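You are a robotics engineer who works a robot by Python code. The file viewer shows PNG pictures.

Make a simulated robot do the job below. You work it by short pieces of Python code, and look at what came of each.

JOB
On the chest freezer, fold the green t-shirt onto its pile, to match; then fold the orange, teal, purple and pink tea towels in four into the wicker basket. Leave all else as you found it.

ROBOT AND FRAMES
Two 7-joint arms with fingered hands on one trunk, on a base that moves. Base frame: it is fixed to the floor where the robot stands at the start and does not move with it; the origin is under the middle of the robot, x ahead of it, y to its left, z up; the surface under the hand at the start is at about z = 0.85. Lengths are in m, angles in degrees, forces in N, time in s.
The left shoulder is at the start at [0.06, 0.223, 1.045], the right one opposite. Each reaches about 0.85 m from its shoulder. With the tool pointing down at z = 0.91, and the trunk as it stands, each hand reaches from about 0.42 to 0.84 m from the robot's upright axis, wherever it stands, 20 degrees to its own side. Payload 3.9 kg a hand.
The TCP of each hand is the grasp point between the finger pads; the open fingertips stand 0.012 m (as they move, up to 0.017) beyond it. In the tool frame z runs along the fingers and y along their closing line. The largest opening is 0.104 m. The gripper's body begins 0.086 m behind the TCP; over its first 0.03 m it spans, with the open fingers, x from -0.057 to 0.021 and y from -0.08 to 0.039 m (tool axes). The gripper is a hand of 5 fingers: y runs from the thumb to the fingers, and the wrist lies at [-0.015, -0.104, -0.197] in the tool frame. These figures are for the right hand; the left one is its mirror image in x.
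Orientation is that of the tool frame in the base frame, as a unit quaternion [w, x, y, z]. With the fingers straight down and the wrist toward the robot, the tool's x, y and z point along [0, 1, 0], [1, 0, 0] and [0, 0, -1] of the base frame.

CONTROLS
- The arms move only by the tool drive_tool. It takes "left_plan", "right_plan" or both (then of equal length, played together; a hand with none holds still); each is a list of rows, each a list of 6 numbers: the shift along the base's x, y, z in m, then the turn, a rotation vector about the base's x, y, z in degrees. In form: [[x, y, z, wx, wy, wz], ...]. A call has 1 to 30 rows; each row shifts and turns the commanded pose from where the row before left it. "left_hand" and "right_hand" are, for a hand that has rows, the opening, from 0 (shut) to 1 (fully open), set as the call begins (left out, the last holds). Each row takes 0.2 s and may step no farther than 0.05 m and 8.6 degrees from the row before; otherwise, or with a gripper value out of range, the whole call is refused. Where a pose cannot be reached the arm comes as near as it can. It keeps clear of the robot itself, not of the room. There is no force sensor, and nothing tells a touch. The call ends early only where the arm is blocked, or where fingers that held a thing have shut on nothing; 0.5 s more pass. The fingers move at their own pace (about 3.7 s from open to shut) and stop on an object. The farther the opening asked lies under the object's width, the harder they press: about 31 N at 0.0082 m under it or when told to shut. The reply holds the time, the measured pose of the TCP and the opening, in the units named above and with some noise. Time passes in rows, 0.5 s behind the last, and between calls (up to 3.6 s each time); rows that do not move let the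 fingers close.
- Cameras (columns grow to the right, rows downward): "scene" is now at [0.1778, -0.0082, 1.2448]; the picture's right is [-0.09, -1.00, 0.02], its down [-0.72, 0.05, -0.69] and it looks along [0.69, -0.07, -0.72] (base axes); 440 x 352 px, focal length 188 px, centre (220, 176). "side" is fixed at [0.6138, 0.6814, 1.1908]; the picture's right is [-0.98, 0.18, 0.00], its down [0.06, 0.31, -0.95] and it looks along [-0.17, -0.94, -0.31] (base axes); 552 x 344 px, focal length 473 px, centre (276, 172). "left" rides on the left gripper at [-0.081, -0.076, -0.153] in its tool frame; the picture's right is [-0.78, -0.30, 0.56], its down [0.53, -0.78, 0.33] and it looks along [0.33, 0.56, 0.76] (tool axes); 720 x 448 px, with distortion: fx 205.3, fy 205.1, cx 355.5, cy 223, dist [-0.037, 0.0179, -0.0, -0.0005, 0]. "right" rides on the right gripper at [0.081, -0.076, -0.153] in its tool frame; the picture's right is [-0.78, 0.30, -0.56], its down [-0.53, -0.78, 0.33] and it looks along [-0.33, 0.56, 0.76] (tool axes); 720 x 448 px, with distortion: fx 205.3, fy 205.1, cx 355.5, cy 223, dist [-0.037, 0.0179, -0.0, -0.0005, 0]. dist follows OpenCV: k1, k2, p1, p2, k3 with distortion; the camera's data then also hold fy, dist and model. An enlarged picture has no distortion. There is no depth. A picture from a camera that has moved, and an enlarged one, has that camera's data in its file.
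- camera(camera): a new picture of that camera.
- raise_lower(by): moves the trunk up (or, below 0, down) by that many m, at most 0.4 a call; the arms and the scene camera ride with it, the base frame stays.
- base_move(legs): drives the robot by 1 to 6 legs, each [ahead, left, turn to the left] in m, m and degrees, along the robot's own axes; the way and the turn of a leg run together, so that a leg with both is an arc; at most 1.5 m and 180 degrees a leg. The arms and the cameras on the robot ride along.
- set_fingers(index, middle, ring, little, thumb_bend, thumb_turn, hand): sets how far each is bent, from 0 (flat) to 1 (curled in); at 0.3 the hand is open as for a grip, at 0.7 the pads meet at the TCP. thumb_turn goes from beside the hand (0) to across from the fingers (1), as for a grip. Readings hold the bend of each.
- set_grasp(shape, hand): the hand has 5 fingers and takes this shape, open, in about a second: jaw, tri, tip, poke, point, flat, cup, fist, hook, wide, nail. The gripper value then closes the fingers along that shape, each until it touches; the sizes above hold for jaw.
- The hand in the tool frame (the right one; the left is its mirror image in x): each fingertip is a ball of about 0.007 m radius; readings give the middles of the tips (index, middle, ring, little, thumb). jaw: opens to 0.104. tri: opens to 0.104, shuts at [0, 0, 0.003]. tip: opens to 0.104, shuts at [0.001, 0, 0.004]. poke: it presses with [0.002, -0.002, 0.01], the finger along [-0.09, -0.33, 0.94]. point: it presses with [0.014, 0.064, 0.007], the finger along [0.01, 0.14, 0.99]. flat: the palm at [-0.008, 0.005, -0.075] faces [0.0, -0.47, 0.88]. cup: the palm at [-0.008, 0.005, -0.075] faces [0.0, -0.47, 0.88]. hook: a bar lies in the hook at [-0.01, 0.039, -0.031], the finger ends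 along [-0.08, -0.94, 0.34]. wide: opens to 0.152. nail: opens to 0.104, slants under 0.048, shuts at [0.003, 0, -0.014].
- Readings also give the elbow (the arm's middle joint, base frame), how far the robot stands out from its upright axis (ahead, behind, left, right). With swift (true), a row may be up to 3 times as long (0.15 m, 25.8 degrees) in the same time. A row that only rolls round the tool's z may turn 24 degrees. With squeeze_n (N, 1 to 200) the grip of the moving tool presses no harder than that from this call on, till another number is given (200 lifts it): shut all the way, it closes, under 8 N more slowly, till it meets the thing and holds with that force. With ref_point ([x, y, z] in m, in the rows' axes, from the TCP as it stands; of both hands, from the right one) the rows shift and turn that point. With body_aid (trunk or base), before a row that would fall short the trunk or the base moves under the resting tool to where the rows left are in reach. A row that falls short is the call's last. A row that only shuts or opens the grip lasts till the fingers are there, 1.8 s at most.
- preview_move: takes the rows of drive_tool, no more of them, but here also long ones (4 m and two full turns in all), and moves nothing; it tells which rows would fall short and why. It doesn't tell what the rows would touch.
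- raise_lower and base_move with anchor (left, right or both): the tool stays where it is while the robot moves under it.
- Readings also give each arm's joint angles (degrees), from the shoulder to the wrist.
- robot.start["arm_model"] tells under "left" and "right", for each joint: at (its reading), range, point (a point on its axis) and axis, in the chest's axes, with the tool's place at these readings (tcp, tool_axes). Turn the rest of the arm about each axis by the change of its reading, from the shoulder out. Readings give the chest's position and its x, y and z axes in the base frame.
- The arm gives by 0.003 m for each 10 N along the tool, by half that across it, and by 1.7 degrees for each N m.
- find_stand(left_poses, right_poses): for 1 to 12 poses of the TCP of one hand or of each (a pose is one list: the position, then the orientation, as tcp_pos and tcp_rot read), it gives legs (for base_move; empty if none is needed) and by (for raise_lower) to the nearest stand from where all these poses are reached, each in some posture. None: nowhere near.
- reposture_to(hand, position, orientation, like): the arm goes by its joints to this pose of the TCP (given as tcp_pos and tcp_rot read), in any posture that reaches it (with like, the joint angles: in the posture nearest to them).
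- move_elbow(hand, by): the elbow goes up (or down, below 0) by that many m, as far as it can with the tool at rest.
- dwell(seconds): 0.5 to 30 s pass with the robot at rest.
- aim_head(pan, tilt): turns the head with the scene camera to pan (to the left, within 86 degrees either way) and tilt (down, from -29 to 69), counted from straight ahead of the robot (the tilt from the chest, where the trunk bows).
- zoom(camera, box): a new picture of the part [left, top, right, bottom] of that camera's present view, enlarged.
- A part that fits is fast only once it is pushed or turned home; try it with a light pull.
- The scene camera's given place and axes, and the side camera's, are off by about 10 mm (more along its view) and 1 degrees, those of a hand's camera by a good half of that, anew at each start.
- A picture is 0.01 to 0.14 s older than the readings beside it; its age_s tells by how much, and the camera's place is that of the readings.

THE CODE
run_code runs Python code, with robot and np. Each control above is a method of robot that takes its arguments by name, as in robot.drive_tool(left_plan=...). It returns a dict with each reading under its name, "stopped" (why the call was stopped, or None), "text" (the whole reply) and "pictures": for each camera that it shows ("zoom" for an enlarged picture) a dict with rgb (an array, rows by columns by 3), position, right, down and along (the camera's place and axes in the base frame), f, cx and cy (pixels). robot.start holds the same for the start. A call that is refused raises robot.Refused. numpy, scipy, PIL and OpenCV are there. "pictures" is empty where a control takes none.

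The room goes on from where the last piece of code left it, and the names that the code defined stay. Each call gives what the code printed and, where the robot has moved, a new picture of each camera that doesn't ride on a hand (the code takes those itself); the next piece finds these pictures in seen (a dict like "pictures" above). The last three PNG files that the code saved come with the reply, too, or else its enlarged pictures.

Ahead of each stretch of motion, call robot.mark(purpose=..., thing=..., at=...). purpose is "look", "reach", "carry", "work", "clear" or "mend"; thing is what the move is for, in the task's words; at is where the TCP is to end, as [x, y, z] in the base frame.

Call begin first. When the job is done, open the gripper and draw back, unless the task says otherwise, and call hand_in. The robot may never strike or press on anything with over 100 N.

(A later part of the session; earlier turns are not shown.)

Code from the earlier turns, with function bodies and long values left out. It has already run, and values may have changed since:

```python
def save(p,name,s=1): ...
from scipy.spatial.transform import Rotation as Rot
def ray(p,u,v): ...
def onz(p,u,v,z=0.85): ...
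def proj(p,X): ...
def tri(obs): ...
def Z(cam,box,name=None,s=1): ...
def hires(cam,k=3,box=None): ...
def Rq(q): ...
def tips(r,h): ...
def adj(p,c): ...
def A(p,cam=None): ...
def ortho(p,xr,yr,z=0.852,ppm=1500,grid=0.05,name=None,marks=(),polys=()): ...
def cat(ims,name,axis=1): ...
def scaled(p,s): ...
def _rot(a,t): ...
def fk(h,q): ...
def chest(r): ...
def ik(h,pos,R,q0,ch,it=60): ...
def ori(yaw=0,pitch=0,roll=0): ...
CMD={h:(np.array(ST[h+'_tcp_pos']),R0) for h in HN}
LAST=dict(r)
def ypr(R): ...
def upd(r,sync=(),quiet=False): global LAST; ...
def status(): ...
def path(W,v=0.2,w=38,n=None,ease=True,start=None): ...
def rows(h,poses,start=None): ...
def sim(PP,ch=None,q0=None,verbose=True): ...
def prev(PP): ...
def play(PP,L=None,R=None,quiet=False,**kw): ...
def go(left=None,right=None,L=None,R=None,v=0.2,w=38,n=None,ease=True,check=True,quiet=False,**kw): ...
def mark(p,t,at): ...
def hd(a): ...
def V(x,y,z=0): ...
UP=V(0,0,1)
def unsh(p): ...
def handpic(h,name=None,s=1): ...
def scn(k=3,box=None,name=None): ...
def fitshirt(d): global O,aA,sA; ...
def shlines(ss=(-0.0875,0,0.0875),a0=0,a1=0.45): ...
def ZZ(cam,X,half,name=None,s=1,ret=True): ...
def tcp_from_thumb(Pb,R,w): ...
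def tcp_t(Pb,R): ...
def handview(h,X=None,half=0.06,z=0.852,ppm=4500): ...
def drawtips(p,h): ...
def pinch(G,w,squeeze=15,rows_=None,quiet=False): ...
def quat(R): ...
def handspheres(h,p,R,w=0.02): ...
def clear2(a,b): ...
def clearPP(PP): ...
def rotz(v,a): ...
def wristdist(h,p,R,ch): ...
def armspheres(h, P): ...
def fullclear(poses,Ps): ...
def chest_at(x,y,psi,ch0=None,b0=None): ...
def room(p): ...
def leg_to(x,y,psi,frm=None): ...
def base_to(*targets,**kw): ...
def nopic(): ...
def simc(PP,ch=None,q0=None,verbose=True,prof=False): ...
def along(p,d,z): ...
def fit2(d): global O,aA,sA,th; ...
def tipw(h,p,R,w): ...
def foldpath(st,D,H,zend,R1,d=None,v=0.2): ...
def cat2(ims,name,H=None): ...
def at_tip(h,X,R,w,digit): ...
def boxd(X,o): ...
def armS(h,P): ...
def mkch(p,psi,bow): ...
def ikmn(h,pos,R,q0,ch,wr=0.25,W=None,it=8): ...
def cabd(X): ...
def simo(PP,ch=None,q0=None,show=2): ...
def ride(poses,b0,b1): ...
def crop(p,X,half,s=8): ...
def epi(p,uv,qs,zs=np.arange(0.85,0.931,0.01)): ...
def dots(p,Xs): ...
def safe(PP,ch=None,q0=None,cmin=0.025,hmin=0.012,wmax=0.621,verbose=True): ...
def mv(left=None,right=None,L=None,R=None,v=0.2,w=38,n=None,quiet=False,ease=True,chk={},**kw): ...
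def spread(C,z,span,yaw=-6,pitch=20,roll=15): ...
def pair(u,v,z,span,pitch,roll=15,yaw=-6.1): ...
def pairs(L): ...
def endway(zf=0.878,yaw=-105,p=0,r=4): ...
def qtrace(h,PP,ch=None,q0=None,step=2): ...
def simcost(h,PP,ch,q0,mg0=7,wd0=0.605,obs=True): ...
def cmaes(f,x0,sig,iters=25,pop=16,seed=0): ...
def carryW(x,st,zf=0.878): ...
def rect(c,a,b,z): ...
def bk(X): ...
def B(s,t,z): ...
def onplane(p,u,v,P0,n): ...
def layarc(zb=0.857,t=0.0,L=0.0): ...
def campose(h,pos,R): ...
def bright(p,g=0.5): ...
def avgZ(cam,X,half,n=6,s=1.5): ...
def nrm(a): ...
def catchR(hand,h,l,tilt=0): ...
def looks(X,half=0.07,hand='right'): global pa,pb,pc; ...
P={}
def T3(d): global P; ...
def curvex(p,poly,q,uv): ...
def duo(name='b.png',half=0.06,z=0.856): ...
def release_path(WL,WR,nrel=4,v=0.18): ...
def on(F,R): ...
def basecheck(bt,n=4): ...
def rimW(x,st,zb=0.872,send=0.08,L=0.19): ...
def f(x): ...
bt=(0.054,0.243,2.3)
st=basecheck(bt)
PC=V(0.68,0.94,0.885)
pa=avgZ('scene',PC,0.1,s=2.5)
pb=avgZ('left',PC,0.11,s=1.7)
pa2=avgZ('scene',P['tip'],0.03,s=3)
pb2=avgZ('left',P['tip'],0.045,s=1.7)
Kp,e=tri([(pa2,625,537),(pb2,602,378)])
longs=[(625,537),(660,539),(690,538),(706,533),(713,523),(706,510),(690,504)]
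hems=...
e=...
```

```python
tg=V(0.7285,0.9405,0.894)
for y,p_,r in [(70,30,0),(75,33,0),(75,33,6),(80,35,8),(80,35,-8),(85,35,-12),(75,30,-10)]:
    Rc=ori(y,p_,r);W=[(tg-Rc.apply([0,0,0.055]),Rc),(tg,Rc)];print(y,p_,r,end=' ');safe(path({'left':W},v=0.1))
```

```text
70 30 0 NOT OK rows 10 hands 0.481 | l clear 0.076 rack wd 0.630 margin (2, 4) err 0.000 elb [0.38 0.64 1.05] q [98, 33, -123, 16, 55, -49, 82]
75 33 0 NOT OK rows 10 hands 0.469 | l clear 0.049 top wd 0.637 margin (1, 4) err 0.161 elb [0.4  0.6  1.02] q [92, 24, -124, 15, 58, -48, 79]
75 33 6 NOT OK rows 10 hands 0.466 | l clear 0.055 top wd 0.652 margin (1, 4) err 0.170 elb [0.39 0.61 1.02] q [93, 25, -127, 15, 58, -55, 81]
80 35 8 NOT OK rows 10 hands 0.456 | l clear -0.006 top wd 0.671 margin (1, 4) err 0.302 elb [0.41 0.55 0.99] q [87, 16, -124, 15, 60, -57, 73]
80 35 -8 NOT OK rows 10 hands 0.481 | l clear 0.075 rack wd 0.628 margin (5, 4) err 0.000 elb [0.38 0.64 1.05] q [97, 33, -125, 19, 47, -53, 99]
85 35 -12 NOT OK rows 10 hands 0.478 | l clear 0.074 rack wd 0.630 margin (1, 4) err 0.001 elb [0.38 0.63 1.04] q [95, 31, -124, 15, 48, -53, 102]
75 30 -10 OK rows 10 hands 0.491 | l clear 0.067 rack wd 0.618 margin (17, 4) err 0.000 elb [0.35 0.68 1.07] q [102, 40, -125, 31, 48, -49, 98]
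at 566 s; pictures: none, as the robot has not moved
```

```python
bt=(0.075,0.262,-4);st=basecheck(bt,1);sv=dict(CMD);CMD.update(st)
for y,p_,r in [(80,33,-6),(85,35,-8),(88,35,-12)]:
    Rc=ori(y,p_,r);W=[(tg-Rc.apply([0,0,0.055]),Rc),(tg,Rc)];print(y,p_,r,end=' ');safe(path({'left':W},v=0.1),ch=chest_at(*bt))
CMD.update(sv)
p=scn(3,[20,200,440,352]);save(p,'a.png')
print([room(onz(p,*uv,0.85)).round(3) for uv in [(75,430)]])
```

```text
OK rows 1 hands 0.501 | l clear 0.081 rack wd 0.569 margin (24, 3) err 0.000 elb [0.36 0.7  1.17] q [128, 49, -123, 58, 58, -69, 74] | r clear 0.216 basket wd 0.442 margin (35, 1) err 0.000 elb [ 0.18 -0.28  1.12] q [134, 74, -107, 99, 95, -55, 8]
[0.7726 0.8005 1.0285] [ 0.6012 -0.1497  1.0403]
80 33 -6 OK rows 12 hands 0.503 | l clear 0.052 rack wd 0.590 margin (16, 3) err 0.000 elb [0.37 0.71 1.09] q [109, 52, -131, 49, 41, -65, 108]
85 35 -8 OK rows 12 hands 0.502 | l clear 0.056 rack wd 0.595 margin (15, 3) err 0.000 elb [0.38 0.7  1.09] q [107, 49, -131, 46, 41, -68, 111]
88 35 -12 OK rows 12 hands 0.503 | l clear 0.053 rack wd 0.593 margin (16, 3) err 0.000 elb [0.38 0.7  1.08] q [107, 50, -130, 48, 39, -68, 116]
[array([0.331, 0.636, 0.85 ])]
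at 566 s; pictures: a.png
```

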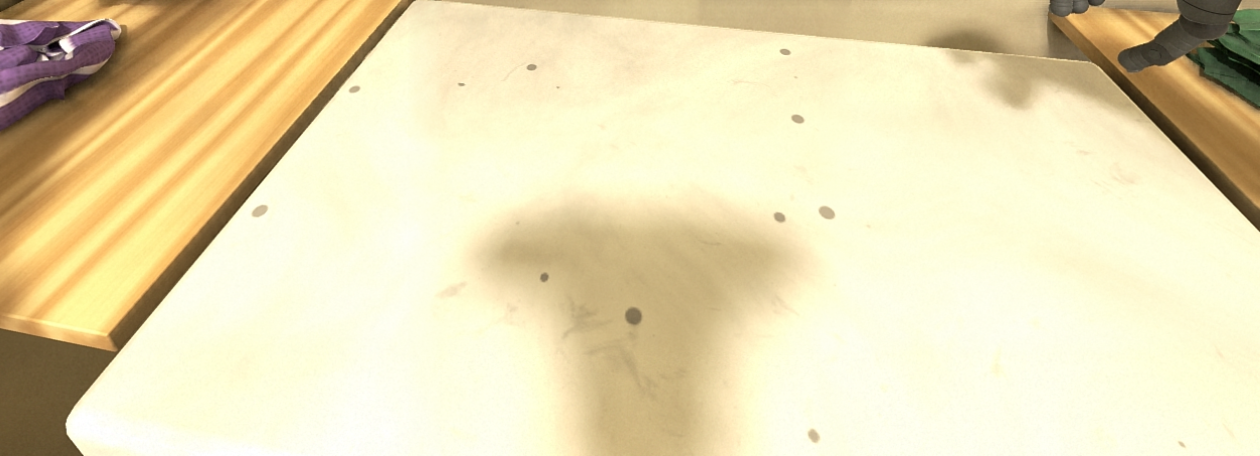

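```python
Rc=ori(84,35,-7)
mark('reach','purple tea towel',tg)
base_to((0.075,0.255,-4))
mv(left=[(tg-Rc.apply([0,0,0.06]),Rc)],L=0.29,v=0.12)
pa2=avgZ('scene',Kp,0.03,s=2.6);pb2=avgZ('left',Kp,0.04,s=1.6);save(bright(pa2,0.7),'a.png');save(bright(pb2,0.7),'b.png');print(proj(pa2,Kp),proj(pb2,Kp))
```

```text
L [0.7714 0.7942 1.0296] err mm [0. 0. 0.] ypr [55.6 19.8 -0.2] w 0.0516 tipz [1.0301 1.0298 1.0078] q [128, 50, -123, 59, 57, -69, 74]
R [ 0.6023 -0.1563  1.0403] err mm [0. 0. 0.] ypr [13.7 13.7 -0. ] w 0.0389 tipz [1.0366 1.0353 1.0232] q [134, 74, -107, 99, 95, -55, 8]
t 567.8 base [0.0761, 0.2481, -4.1] chest [0.0907, 0.2504, 1.0702] bow 8.6
OK rows 8 hands 0.502 | l clear 0.072 rack wd 0.571 margin (15, 3) err 0.000 elb [0.37 0.71 1.12] q [117, 53, -131, 58, 39, -76, 109]
INFO: ["left joints allow a turn about the tool's z of: [80.0, -30.0]"]
L [0.7178 0.9092 0.943 ] err mm [0.1 1.9 0.2] ypr [83.5 35.1 -6.6] w 0.0304 tipz [0.9456 0.9437 0.9201] q [113, 55, -122, 58, 33, -78, 105]
R [ 0.6025 -0.1561  1.0402] err mm [ 0.2  0.2 -0.1] ypr [13.7 13.7 -0. ] w 0.0389 tipz [1.0365 1.0352 1.0231] q [134, 74, -107, 99, 95, -55, 8]
t 570.5 base [0.0761, 0.2481, -4.1] chest [0.0906, 0.2507, 1.0701] bow 8.6
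elbows [0.359, 0.715, 1.104] [0.182, -0.29, 1.123] bend [0.58, 0.58, 0.58, 0.59, 0.58] [0.55, 0.55, 0.54, 0.55, 0.55]
[-210.4768  464.2356] [577.3743 357.7746]
at 571 s; pictures: scene, side, a.png, b.png
```

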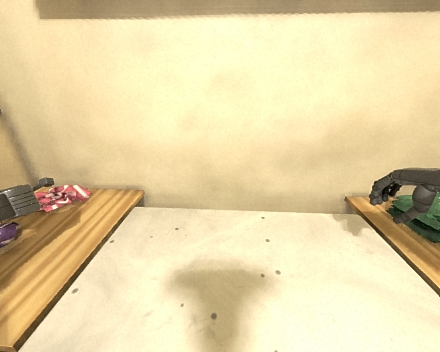

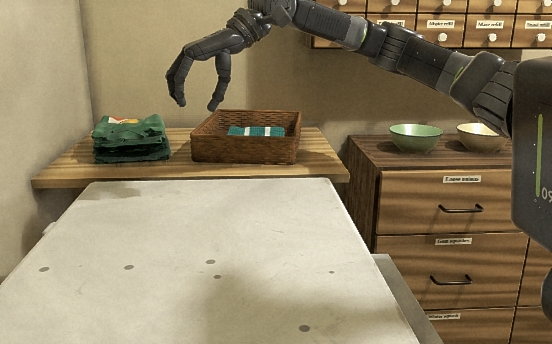

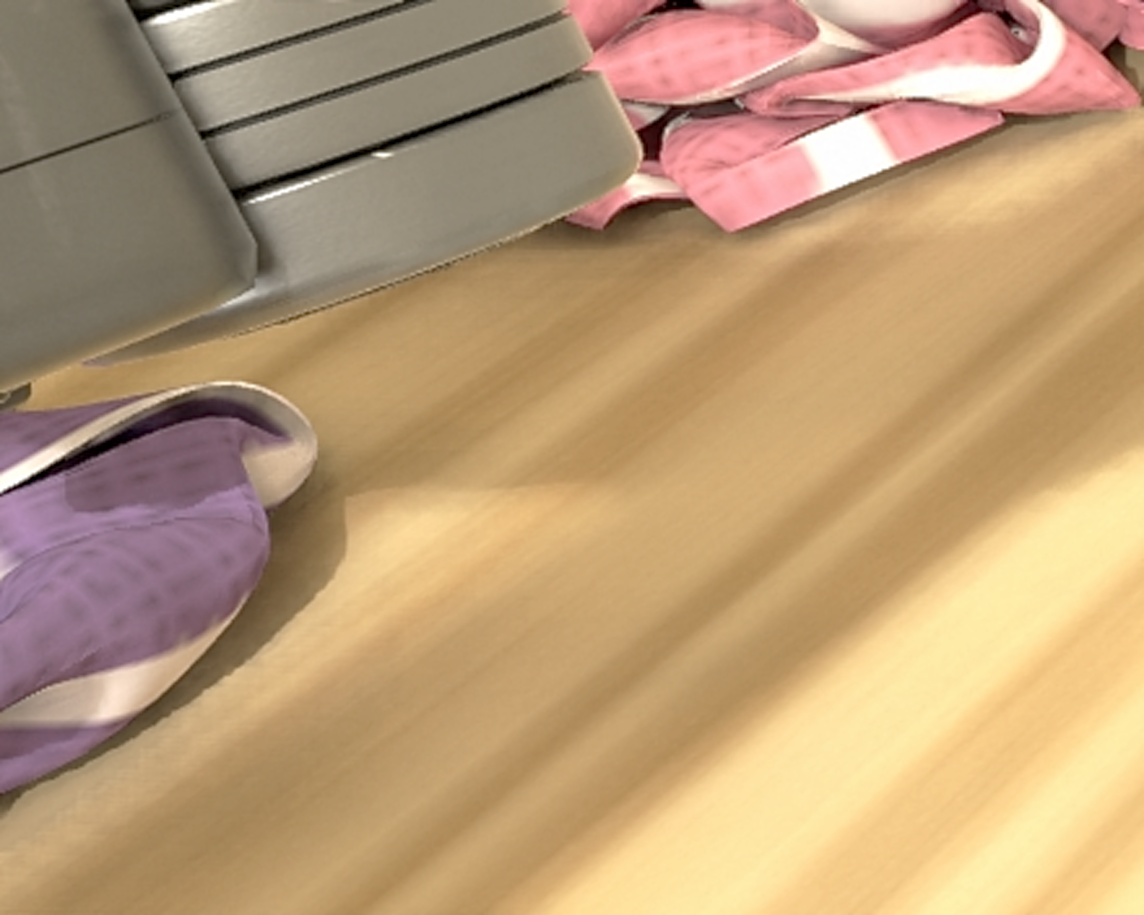

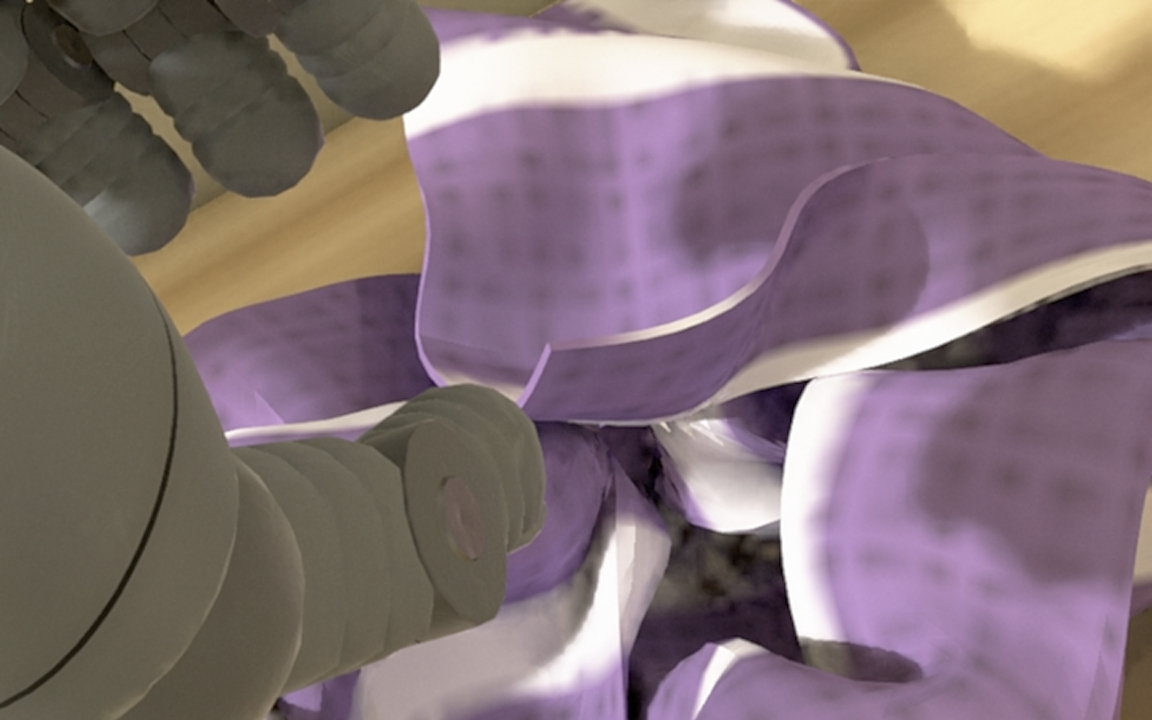

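```python
Kn=onz(pb2,549,345,Kp[2]);print(Kn-Kp)
tg2=tg+(Kn-Kp)+V(0.002,0,0.0)
mv(left=[(tg2,Rc)],v=0.06)
pb2=avgZ('left',tg2,0.04,s=1.6);save(bright(pb2,0.7),'b.png')
```

```text
[-0.0028  0.0051  0.    ]
OK rows 7 hands 0.503 | l clear 0.069 rack wd 0.601 margin (25, 3) err 0.000 elb [0.38 0.7  1.07] q [103, 51, -121, 43, 36, -67, 107]
INFO: ["left joints allow a turn about the tool's z of: [70.0, -20.0]"]
L [0.728  0.9473 0.8941] err mm [0.3 1.7 0.1] ypr [83.5 35.  -6.6] w 0.0304 tipz [0.8967 0.8948 0.8712] q [103, 51, -120, 44, 34, -67, 106]
R [ 0.6024 -0.156   1.0404] err mm [0.1 0.3 0.1] ypr [13.7 13.7 -0. ] w 0.0389 tipz [1.0367 1.0354 1.0233] q [134, 74, -107, 99, 95, -55, 8]
t 572.4 base [0.0761, 0.2481, -4.1] chest [0.0906, 0.2508, 1.0701] bow 8.6
elbows [0.379, 0.699, 1.071] [0.181, -0.29, 1.123] bend [0.58, 0.58, 0.58, 0.59, 0.58] [0.55, 0.55, 0.54, 0.55, 0.55]
at 573 s; pictures: scene, side, b.png
```

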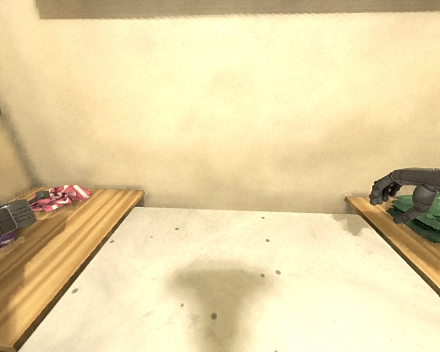

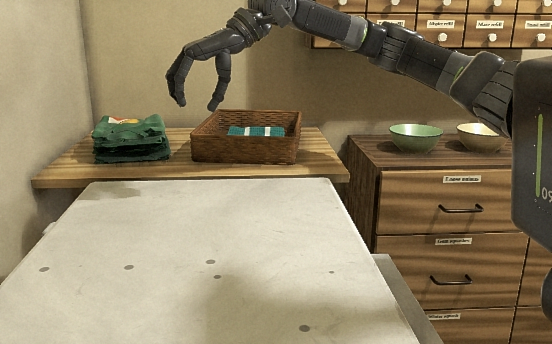

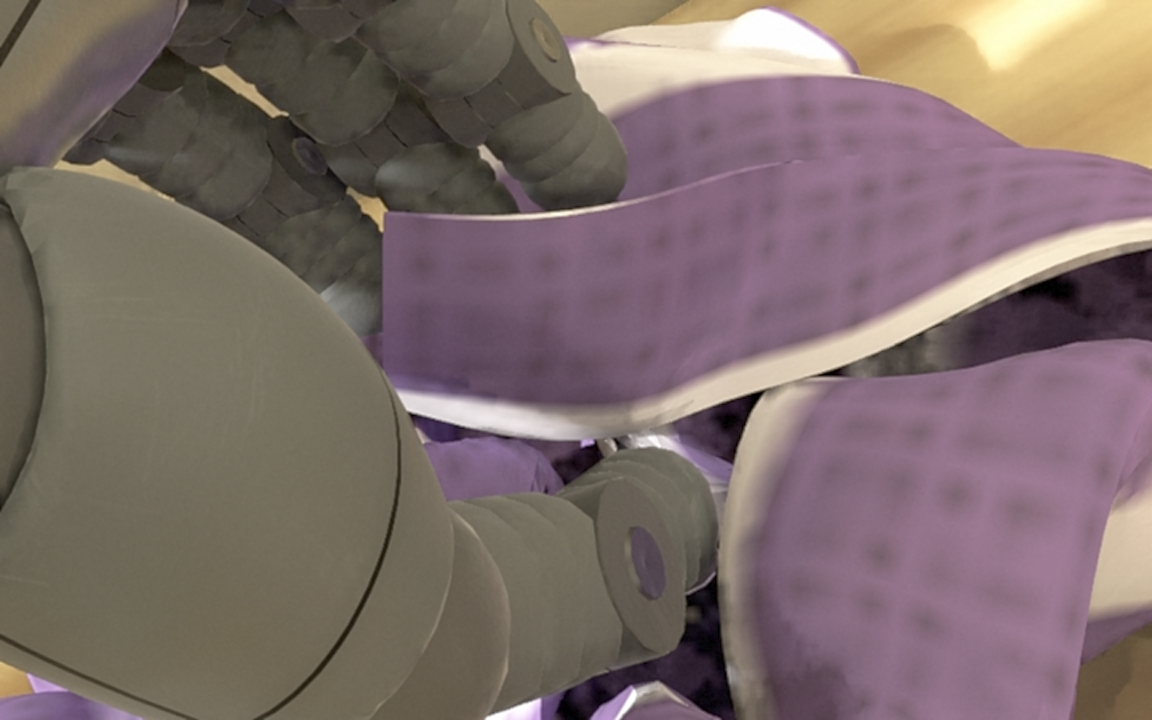

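```python
LH=(V(0.655,0.33,1.48),ori(-3,42,-12))
WL=[(V(0.72,0.925,1.0),ori(78,35,-7)),(V(0.70,0.85,1.19),ori(58,38,-8)),(V(0.68,0.66,1.39),ori(28,42,-10)),LH]
r0=CMD['right']
WR=[r0,(V(0.61,-0.13,1.06),ori(11,13,12)),(V(0.63,-0.02,1.10),ori(5,11,42)),(V(0.645,0.10,1.14),ori(0,8,76))]
PP=path({'left':WL,'right':WR});ok=safe(PP,cmin=0.045);qtrace('left',PP,step=3)
```

```text
NOT OK rows 25 hands 0.372 | l clear 0.038 rack wd 0.594 margin (13, 1) err 0.000 elb [0.33 0.55 1.33] q [154, 20, -87, 53, 83, -68, 39] | r clear 0.163 basket wd 0.474 margin (17, 5) err 0.000 elb [ 0.28 -0.25  1.11] q [113, 57, -93, 96, 146, -21, 28]
2 [0.721 0.928 0.989] [79. 35. -7.] [117, 58, -120, 58, 32, -72, 97] e 0.0 0.0 elb [0.34 0.73 1.12] wd 0.57
5 [0.71  0.892 1.101] [68. 37. -8.] [133, 64, -117, 72, 32, -73, 82] e 0.0 0.0 elb [0.3  0.75 1.15] wd 0.535
8 [0.699 0.842 1.204] [56. 38. -8.] [144, 65, -112, 77, 38, -73, 67] e 0.0 0.0 elb [0.28 0.75 1.17] wd 0.519
11 [0.69  0.77  1.301] [44. 40. -9.] [151, 60, -107, 76, 49, -72, 54] e 0.0 0.0 elb [0.28 0.74 1.2 ] wd 0.522
14 [0.682 0.681 1.378] [ 31.  42. -10.] [155, 52, -101, 72, 60, -72, 46] e 0.0 0.0 elb [0.28 0.71 1.24] wd 0.534
17 [0.673 0.584 1.424] [ 20.  42. -11.] [156, 44, -96, 68, 69, -72, 42] e 0.0 0.0 elb [0.29 0.68 1.27] wd 0.545
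20 [0.665 0.474 1.461] [  9.  42. -11.] [156, 34, -92, 61, 76, -71, 40] e 0.0 0.0 elb [0.31 0.63 1.3 ] wd 0.562
23 [0.656 0.352 1.479] [ -1.  42. -12.] [155, 22, -88, 54, 82, -69, 39] e 0.0 0.0 elb [0.32 0.56 1.32] wd 0.579
24 [0.655 0.33  1.48 ] [ -3.  42. -12.] [154, 20, -87, 53, 83, -68, 39] e 0.0 0.0 elb [0.33 0.55 1.33] wd 0.581
at 573 s; pictures: none, as the robot has not moved
```

```python
WL=[(V(0.733,0.915,1.0),ori(80,35,-5)),(V(0.735,0.82,1.19),ori(62,38,-5)),(V(0.705,0.63,1.39),ori(32,42,-8)),LH]
PP=path({'left':WL,'right':WR})
if safe(PP,cmin=0.05):
    mark('carry','purple tea towel',LH[0])
    pinch({'left':-Rc.apply([0,0,0.002])},0.031,squeeze=22,quiet=True);print(LAST['left_bend'])
    save(bright(ZZ('left',tg2,0.05,s=1.3),0.7),'b.png')
    mv(left=WL,right=WR)
    pa=scn(3,[60,0,330,300],'a.png')
```

```text
OK rows 24 hands 0.372 | l clear 0.066 rack wd 0.597 margin (15, 1) err 0.000 elb [0.33 0.55 1.32] q [153, 20, -85, 53, 81, -69, 39] | r clear 0.163 basket wd 0.474 margin (17, 5) err 0.000 elb [ 0.28 -0.25  1.11] q [113, 57, -93, 96, 147, -21, 28]
INFO: ["left joints allow a turn about the tool's z of: [70.0, -20.0]"]
[0.7, 0.72, 0.72, 0.72, 0.69, 1.0]
OK rows 24 hands 0.372 | l clear 0.066 rack wd 0.596 margin (15, 1) err 0.000 elb [0.33 0.55 1.32] q [153, 20, -85, 53, 81, -69, 39] | r clear 0.163 basket wd 0.474 margin (17, 5) err 0.000 elb [ 0.28 -0.25  1.11] q [113, 57, -93, 96, 147, -21, 28]
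INFO: ["left joints allow a turn about the tool's z of: [50.0, -50.0]", "right joints allow a turn about the tool's z of: [130.0, -120.0]"]
L [0.6553 0.3315 1.4801] err mm [0.3 1.5 0.1] ypr [ -2.8  42.1 -12. ] w 0.0 tipz [1.4737 1.4688 1.466 ] q [154, 21, -86, 54, 82, -68, 40]
R [0.6457 0.0993 1.1394] err mm [ 0.7 -0.7 -0.6] ypr [-0.1  7.9 75.9] w 0.0389 tipz [1.1416 1.1238 1.1276] q [110, 58, -88, 97, 140, -22, 32]
t 582.0 base [0.0761, 0.2481, -4.1] chest [0.0902, 0.2497, 1.0712] bow 8.5
elbows [0.325, 0.556, 1.326] [0.283, -0.252, 1.104] bend [0.69, 0.72, 0.72, 0.72, 0.7] [0.55, 0.55, 0.54, 0.55, 0.55]
at 583 s; pictures: scene, side, b.png, a.png
```

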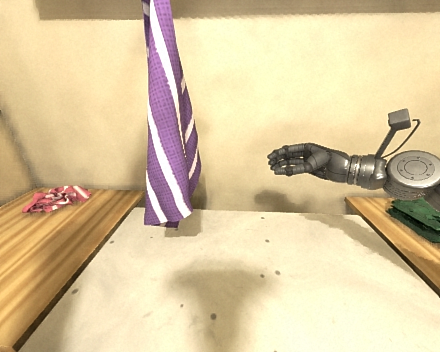

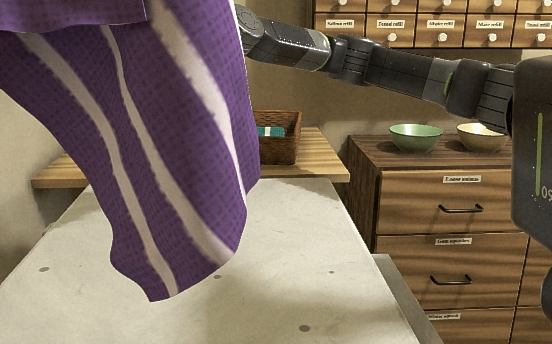

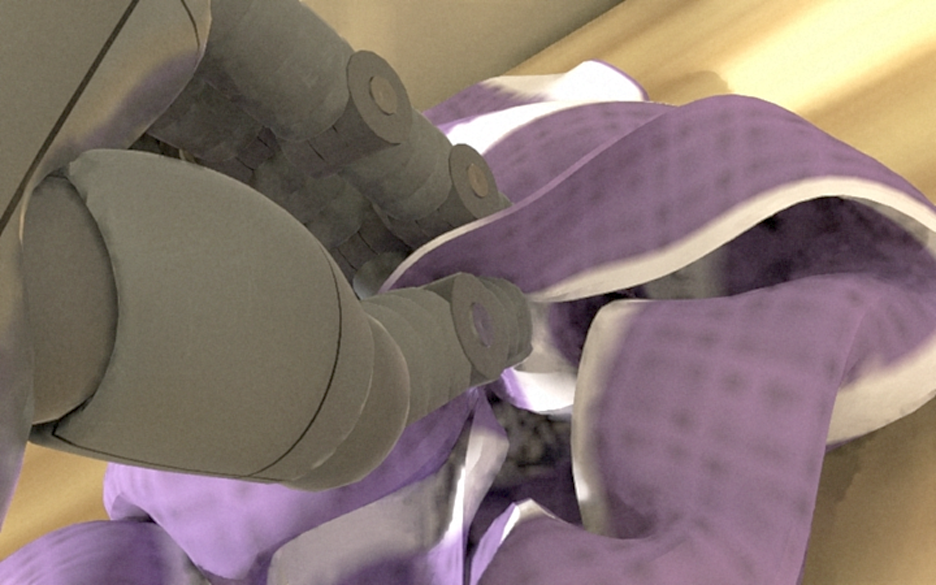

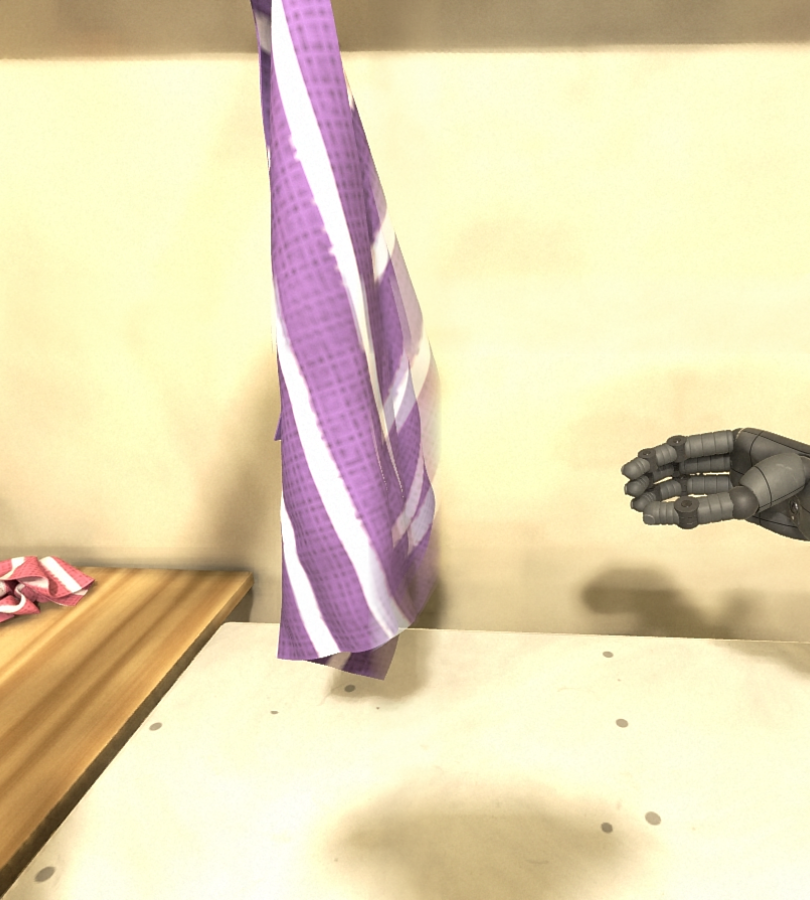

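```python
looks(V(0.64,0.30,1.09),0.12,'right');pl=handpic('left');save(pl,'c.png')
```

```text
at 588 s; pictures: a.png, b.png, c.png
```

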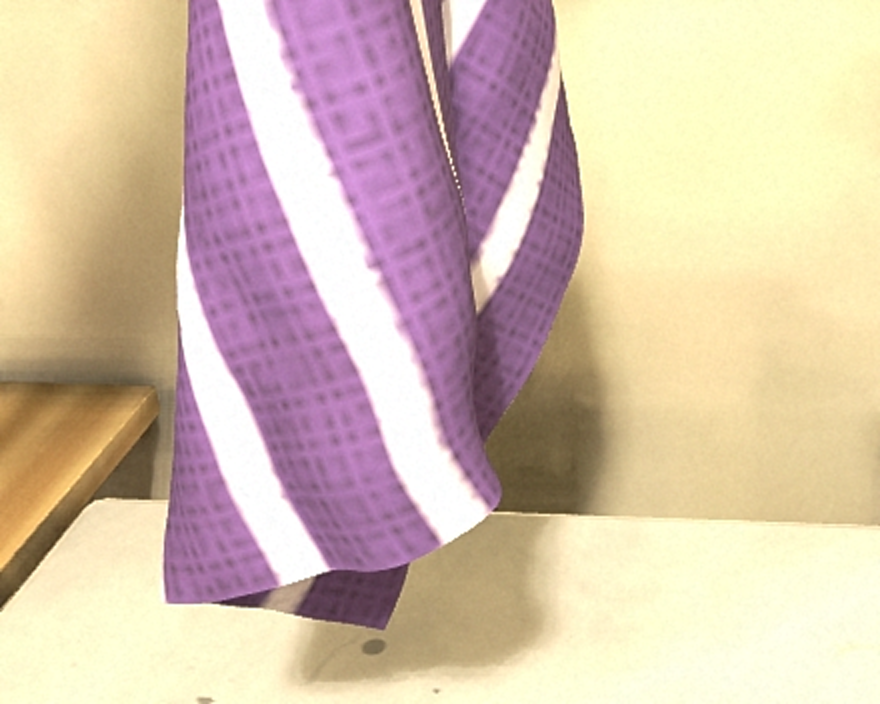

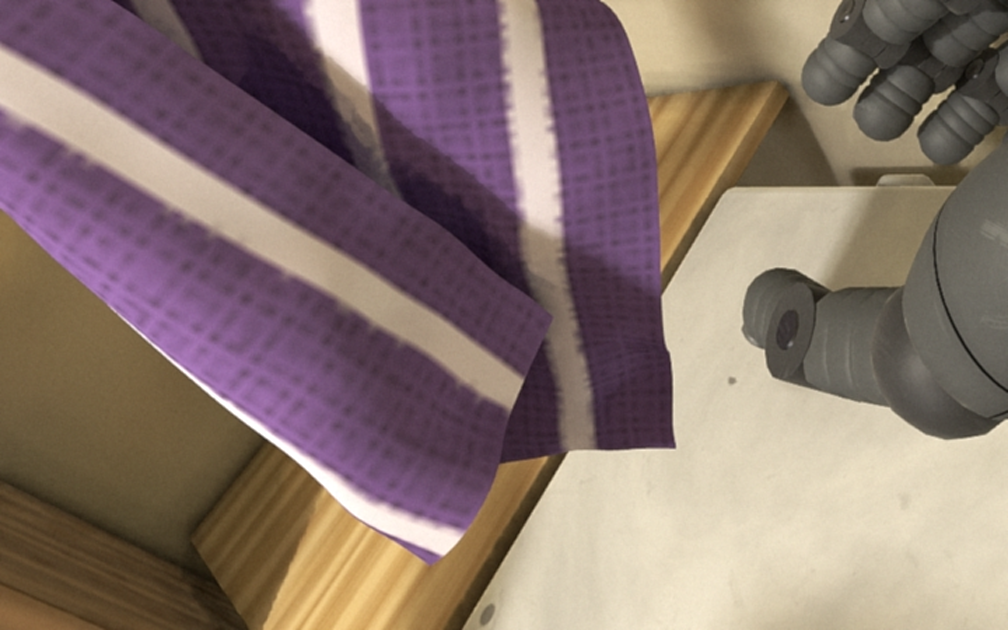

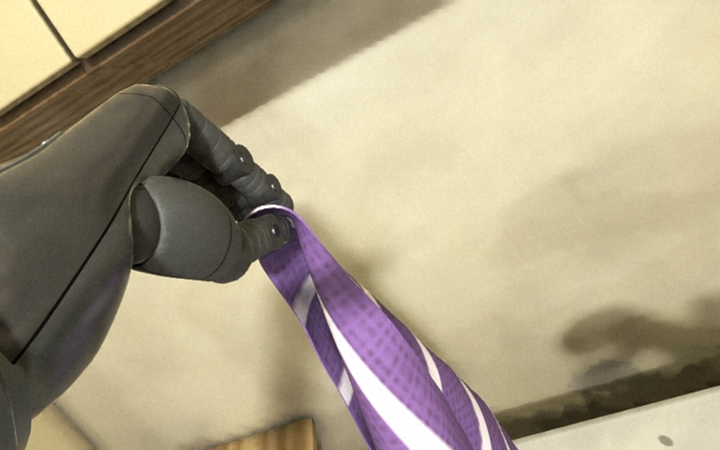

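```python
T3(dict(hem1=[(pa,487,514),(pb,524,378)],hem2=[(pa,442,545),(pb,510,412)],hem3=[(pa,329,570),(pb,466,530)],low=[(pa,385,629),(pb,675,447)]))
edge=[(500,497),(495,475),(485,445),(478,380),(472,290),(462,195),(440,90),(422,0)]
for uv in [(552,317),(500,278),(450,232),(395,195),(300,130)]:
    d=ray(pb,*uv);print(uv,[np.round(proj(pa,pb['position']+d*t)) .astype(int).tolist() for t in (0.36,0.38,0.40,0.42)],(pb['position']+d*0.39).round(3))
pa2=ZZ('scene',P['hem1'],0.03,'a.png',s=2.4)
```

```text
hem1 [0.615 0.289 1.061] [[-15.4, -46.5], [18.6, 39.7]]
hem2 [0.606 0.303 1.052] [[-14.3, -41.0], [15.9, 34.2]]
hem3 [0.576 0.329 1.045] [[4.6, 10.2], [-4.3, -8.2]]
low [0.647 0.332 0.963] [[1.6, 3.4], [-1.6, -2.7]]
(552, 317) [[499, 365], [453, 381], [409, 397], [367, 412]] [0.651 0.307 1.07 ]
(500, 278) [[465, 304], [418, 319], [372, 333], [328, 346]] [0.654 0.318 1.094]
(450, 232) [[437, 236], [388, 248], [340, 260], [294, 271]] [0.658 0.327 1.12 ]
(395, 195) [[409, 171], [357, 181], [307, 190], [259, 200]] [0.659 0.335 1.145]
(300, 130) [[370, 54], [315, 60], [261, 66], [208, 71]] [0.659 0.345 1.187]
at 589 s; pictures: a.png
```

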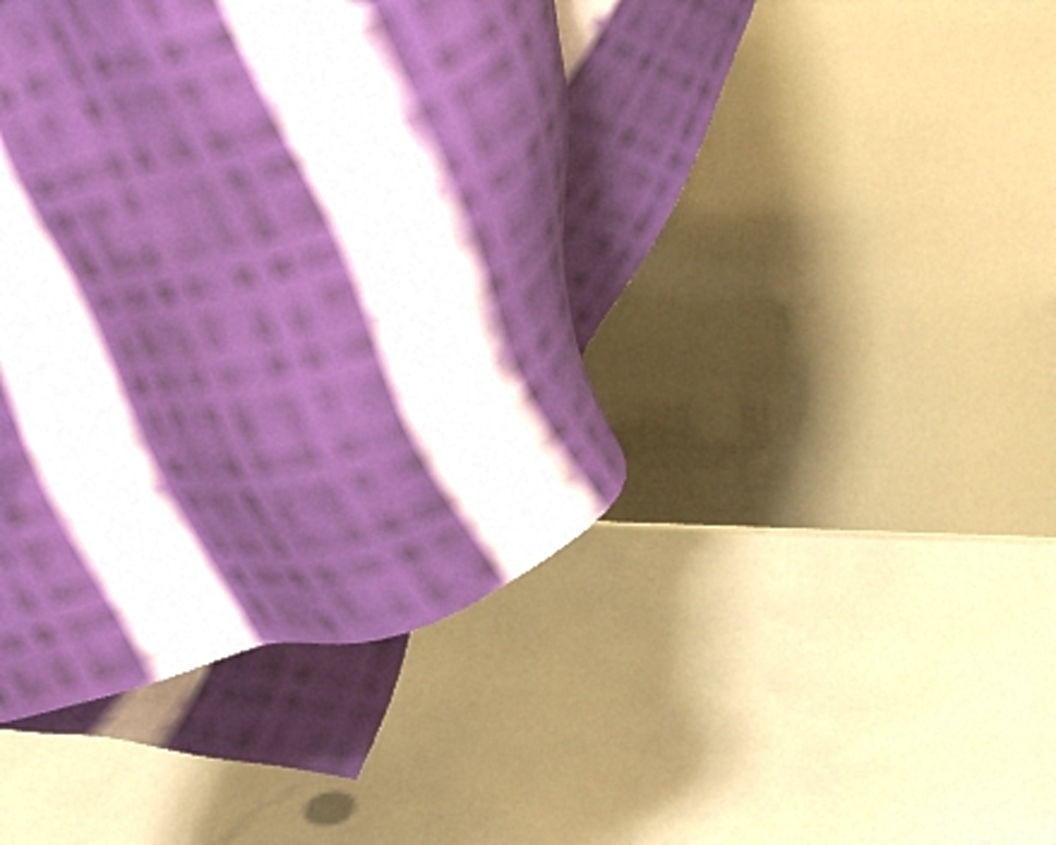

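```python
X=V(0.63,0.30,1.075)
pa=ZZ('scene',X,0.06,'a.png',s=2.2);pb=ZZ('right',X,0.06,'b.png',s=1.5);pc=ZZ('side',X,0.1,'c.png',s=1.6);pl=handpic('left')
```

```text
at 589 s; pictures: a.png, b.png, c.png
```

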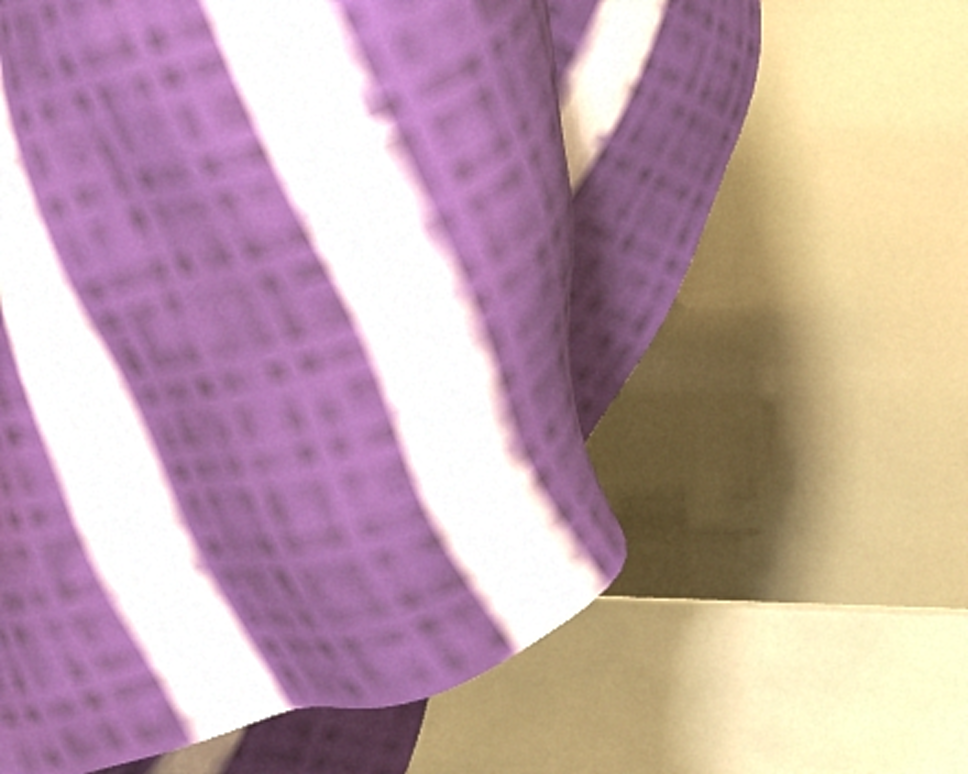

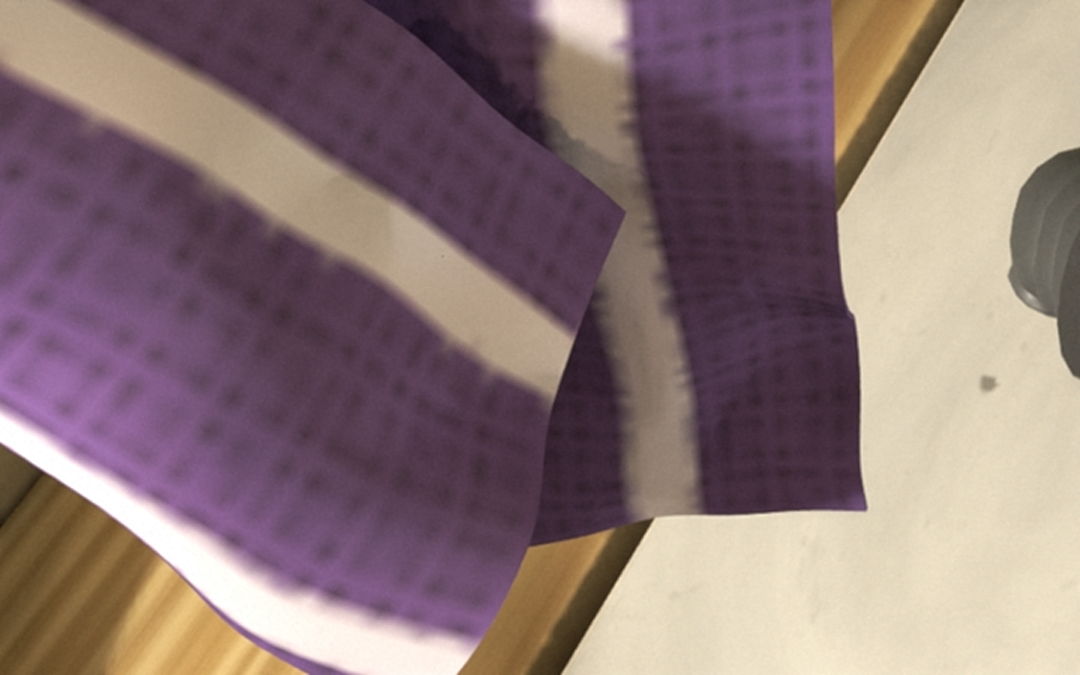

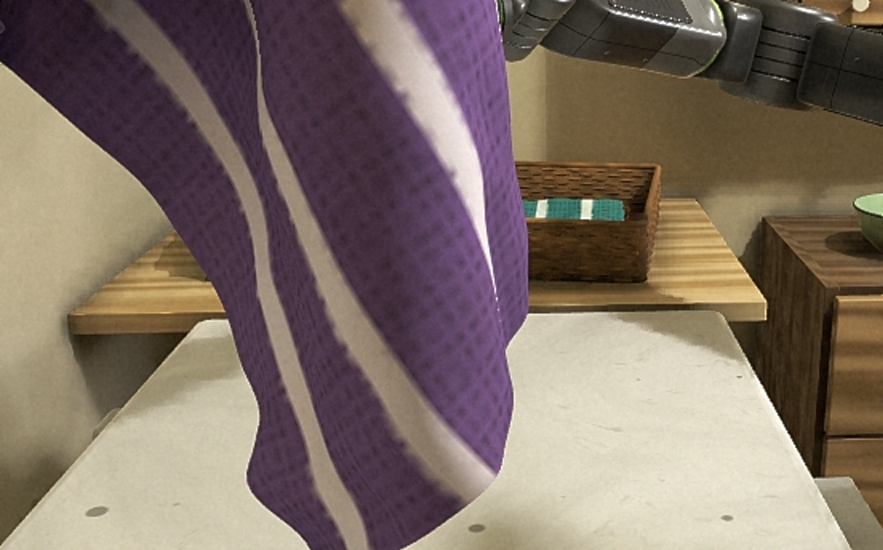

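```python
T3(dict(s2a=[(pa,606,592),(pb,480,638)],s2b=[(pa,517,652),(pb,460,675)]))
S2=P['s2a']
# stripe-1 edges and the corner lie on the hem at known distances from stripe 2
for nm,uv,dist in [('s1b',(553,402),0.046),('s1a',(575,335),0.061),('K',(626,211),0.094)]:
    d=ray(pb,*uv);ts=np.arange(0.25,0.5,0.01);X=pb['position']+ts[:,None]*d
    print(nm,dist);[print('  ',round(t,2),x.round(3),'d',round(np.linalg.norm(x-S2),3),'top',round(np.linalg.norm(x-CMD['left'][0]),3),proj(pa,x).round()) for t,x in zip(ts,X) if 0.35<t<0.43]
```

```text
s2a [0.581 0.276 1.069] [[-3.6, -8.1], [4.0, 7.9]]
s2b [0.576 0.29  1.061] [[-2.9, -6.5], [3.1, 6.2]]
s1b 0.046
   0.35 [0.616 0.275 1.081] d 0.037 top 0.404 [621. 398.]
   0.36 [0.618 0.284 1.077] d 0.039 top 0.408 [573. 418.]
   0.37 [0.62  0.293 1.072] d 0.042 top 0.411 [525. 437.]
   0.38 [0.621 0.301 1.067] d 0.048 top 0.415 [478. 456.]
   0.39 [0.623 0.31  1.062] d 0.054 top 0.419 [432. 474.]
   0.4 [0.625 0.318 1.058] d 0.062 top 0.424 [387. 492.]
   0.41 [0.627 0.327 1.053] d 0.07 top 0.428 [342. 510.]
   0.42 [0.629 0.336 1.048] d 0.079 top 0.433 [298. 528.]
s1a 0.061
   0.35 [0.626 0.275 1.085] d 0.048 top 0.4 [628. 349.]
   0.36 [0.629 0.284 1.08 ] d 0.05 top 0.403 [581. 367.]
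   0.37 [0.631 0.292 1.075] d 0.053 top 0.407 [534. 385.]
   0.38 [0.633 0.301 1.071] d 0.058 top 0.411 [488. 403.]
   0.39 [0.635 0.309 1.066] d 0.063 top 0.415 [443. 420.]
   0.4 [0.637 0.318 1.061] d 0.07 top 0.419 [399. 437.]
   0.41 [0.639 0.326 1.057] d 0.078 top 0.424 [356. 454.]
   0.42 [0.641 0.335 1.052] d 0.086 top 0.428 [313. 470.]
K 0.094
   0.35 [0.647 0.272 1.091] d 0.07 top 0.394 [652. 262.]
   0.36 [0.65  0.281 1.086] d 0.072 top 0.397 [606. 278.]
   0.37 [0.653 0.289 1.082] d 0.074 top 0.401 [562. 293.]
   0.38 [0.655 0.298 1.077] d 0.078 top 0.404 [519. 309.]
   0.39 [0.658 0.306 1.072] d 0.083 top 0.408 [476. 324.]
   0.4 [0.661 0.315 1.068] d 0.089 top 0.412 [434. 338.]
   0.41 [0.664 0.323 1.063] d 0.095 top 0.417 [393. 353.]
   0.42 [0.666 0.332 1.059] d 0.102 top 0.421 [352. 367.]
at 589 s; pictures: none, as the robot has not moved
```

```python
LP=V(0.595,0.25,1.468);Rz=Rot.from_euler('z',-60,degrees=True)
K2=LP+Rz.apply(V(0.657,0.302,1.075)-CMD['left'][0]);R2=ori(36,2,80);pre=K2+UP*0.02+hd(126)*0.02-R2.apply([0,0,0.11]);print(K2,pre)
WL=[(LP,ori(-63,43,-12))];WR=[(pre,R2)]
if safe(path({'left':WL,'right':WR},w=30)):
    mark('reach','purple tea towel',K2+UP*0.02)
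    mv(left=WL,right=WR,w=30,R=0.34)
```

```text
[0.5718 0.2343 1.063 ] [0.6231 0.1624 1.1021]
NOT OK rows 12 hands 0.330 | l clear 0.211 rack wd 0.622 margin (13, 4) err 0.000 elb [0.38 0.51 1.29] q [140, 13, -56, 27, 123, -77, -18] | r clear 0.132 basket wd 0.550 margin (5, 5) err 0.000 elb [ 0.38 -0.17  1.06] q [96, 35, -74, 66, 159, -65, 9]
at 589 s; pictures: none, as the robot has not moved
```

```python
looks(K2+UP*0.01,0.08,'right')
```

```text
at 589 s; pictures: a.png, b.png, c.png
```

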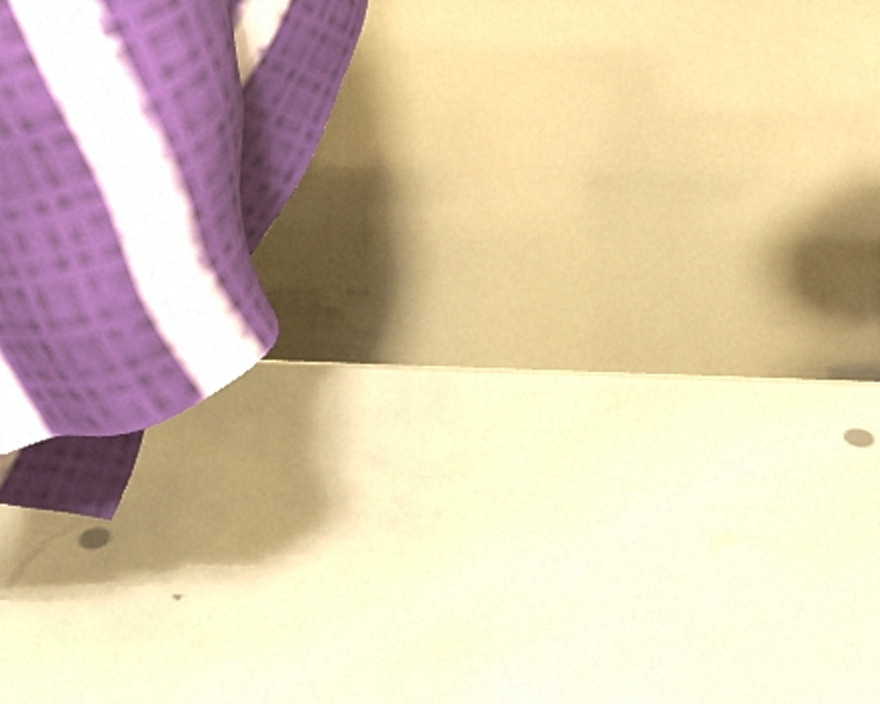

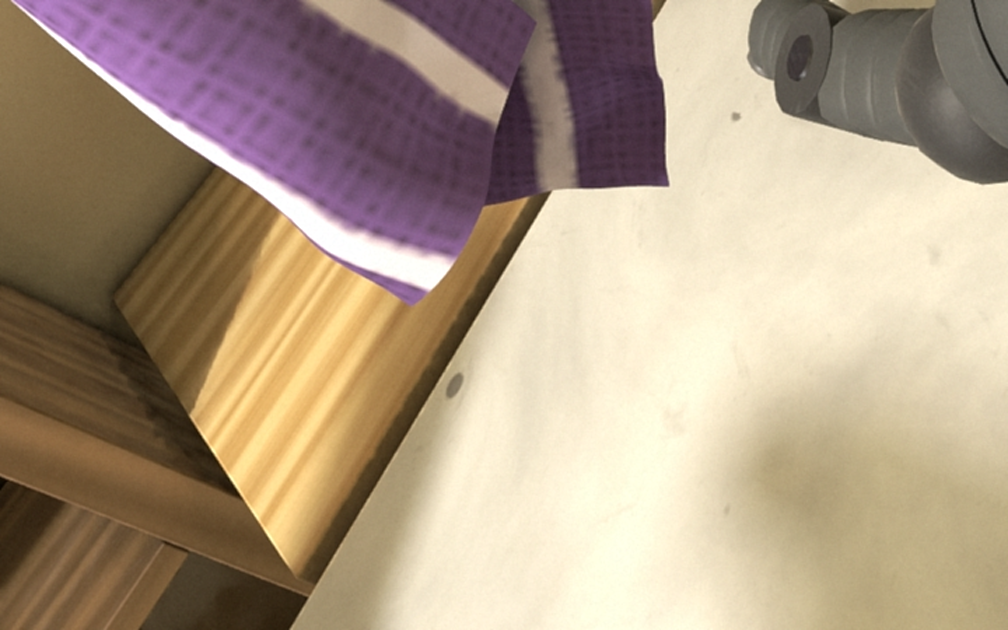

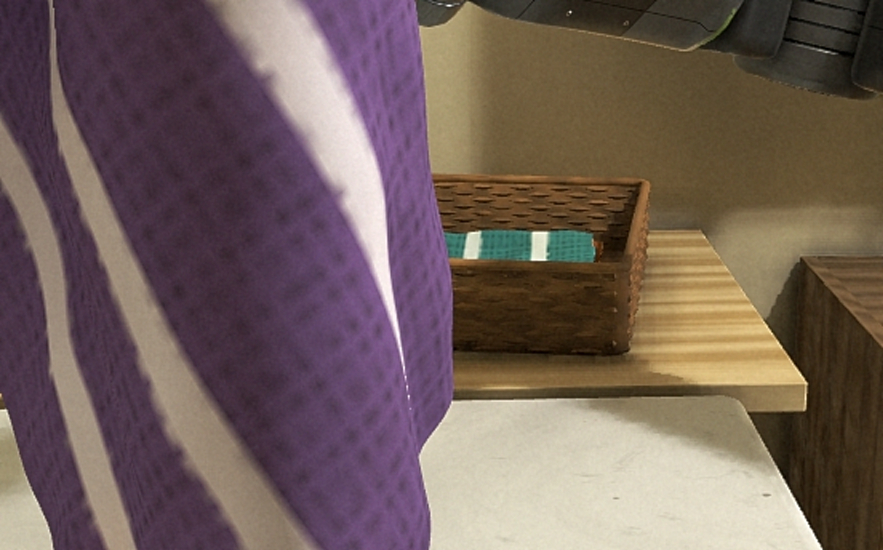

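```python
K0=V(0.657,0.302,1.075)-CMD['left'][0]
for LP,sp,lp,ro in [(V(0.575,0.25,1.465),-68,45,(28,0,78)),(V(0.57,0.24,1.465),-68,48,(28,-5,75)),(V(0.56,0.24,1.465),-72,48,(24,-5,75)),(V(0.56,0.22,1.46),-72,50,(24,0,70))]:
    Rz=Rot.from_euler('z',sp,degrees=True);K2=LP+Rz.apply(K0);R2=ori(*ro);tg=K2+UP*0.02+hd(ro[0]+90)*0.02;pre=tg-R2.apply([0,0,0.11])
    Lp=(LP,ori(-3+sp,lp,-12));safe(path({'left':[Lp,Lp],'right':[(pre,R2),(tg,R2)]},w=30))
```

```text
OK rows 16 hands 0.275 | l clear 0.199 rack wd 0.620 margin (14, 4) err 0.000 elb [0.39 0.51 1.28] q [138, 13, -52, 29, 128, -79, -21] | r clear 0.132 basket wd 0.492 margin (8, 5) err 0.000 elb [ 0.35 -0.2   1.07] q [99, 43, -84, 102, 150, -30, 24]
OK rows 16 hands 0.256 | l clear 0.195 rack wd 0.608 margin (16, 1) err 0.000 elb [0.4  0.53 1.26] q [135, 16, -51, 38, 128, -73, -18] | r clear 0.146 basket wd 0.495 margin (11, 5) err 0.000 elb [ 0.35 -0.21  1.09] q [104, 44, -87, 102, 147, -34, 31]
OK rows 16 hands 0.256 | l clear 0.193 rack wd 0.612 margin (16, 1) err 0.000 elb [0.4  0.52 1.27] q [135, 15, -50, 36, 130, -76, -20] | r clear 0.145 basket wd 0.476 margin (13, 5) err 0.000 elb [ 0.33 -0.21  1.1 ] q [108, 46, -91, 108, 143, -27, 37]
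OK rows 16 hands 0.251 | l clear 0.194 rack wd 0.603 margin (16, 1) err 0.000 elb [0.41 0.52 1.25] q [132, 15, -49, 42, 129, -71, -19] | r clear 0.146 basket wd 0.474 margin (14, 5) err 0.000 elb [ 0.32 -0.23  1.1 ] q [107, 49, -90, 109, 141, -28, 33]
at 589 s; pictures: none, as the robot has not moved
```

```python
LP,sp,lp,ro=V(0.57,0.24,1.465),-68,48,(28,-3,76)
Rz=Rot.from_euler('z',sp,degrees=True);K2=LP+Rz.apply(K0);R2=ori(*ro);tg=K2+UP*0.02+hd(ro[0]+90)*0.02;pre=tg-R2.apply([0,0,0.12])
mark('reach','purple tea towel',tg)
mv(left=[(LP,ori(-3+sp,lp,-12))],right=[(pre,R2)],w=28,R=0.34)
```

```text
OK rows 14 hands 0.308 | l clear 0.197 rack wd 0.608 margin (16, 1) err 0.000 elb [0.4  0.53 1.26] q [135, 16, -52, 38, 128, -73, -18] | r clear 0.14 basket wd 0.497 margin (9, 5) err 0.000 elb [ 0.33 -0.22  1.08] q [102, 47, -80, 83, 154, -54, 20]
INFO: ["left joints allow a turn about the tool's z of: [10.0, -90.0]", "right joints allow a turn about the tool's z of: [100.0, -100.0]"]
L [0.5703 0.2419 1.4652] err mm [0.3 1.9 0.2] ypr [-71.   48.  -12.3] w 0.0 tipz [1.4594 1.4542 1.4507] q [135, 16, -49, 38, 126, -74, -17]
R [0.5916 0.1425 1.1092] err mm [ 0.2 -0.7  0.2] ypr [27.9 -3.  76.1] w 0.0365 tipz [1.106  1.0894 1.1015] q [94, 46, -67, 84, 144, -57, 27]
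t 591.8 base [0.0761, 0.2481, -4.1] chest [0.0915, 0.2498, 1.0691] bow 8.7
elbows [0.399, 0.527, 1.263] [0.337, -0.214, 1.052] bend [0.69, 0.72, 0.72, 0.72, 0.7] [0.56, 0.56, 0.56, 0.56, 0.55]
at 592 s; pictures: scene, side
```

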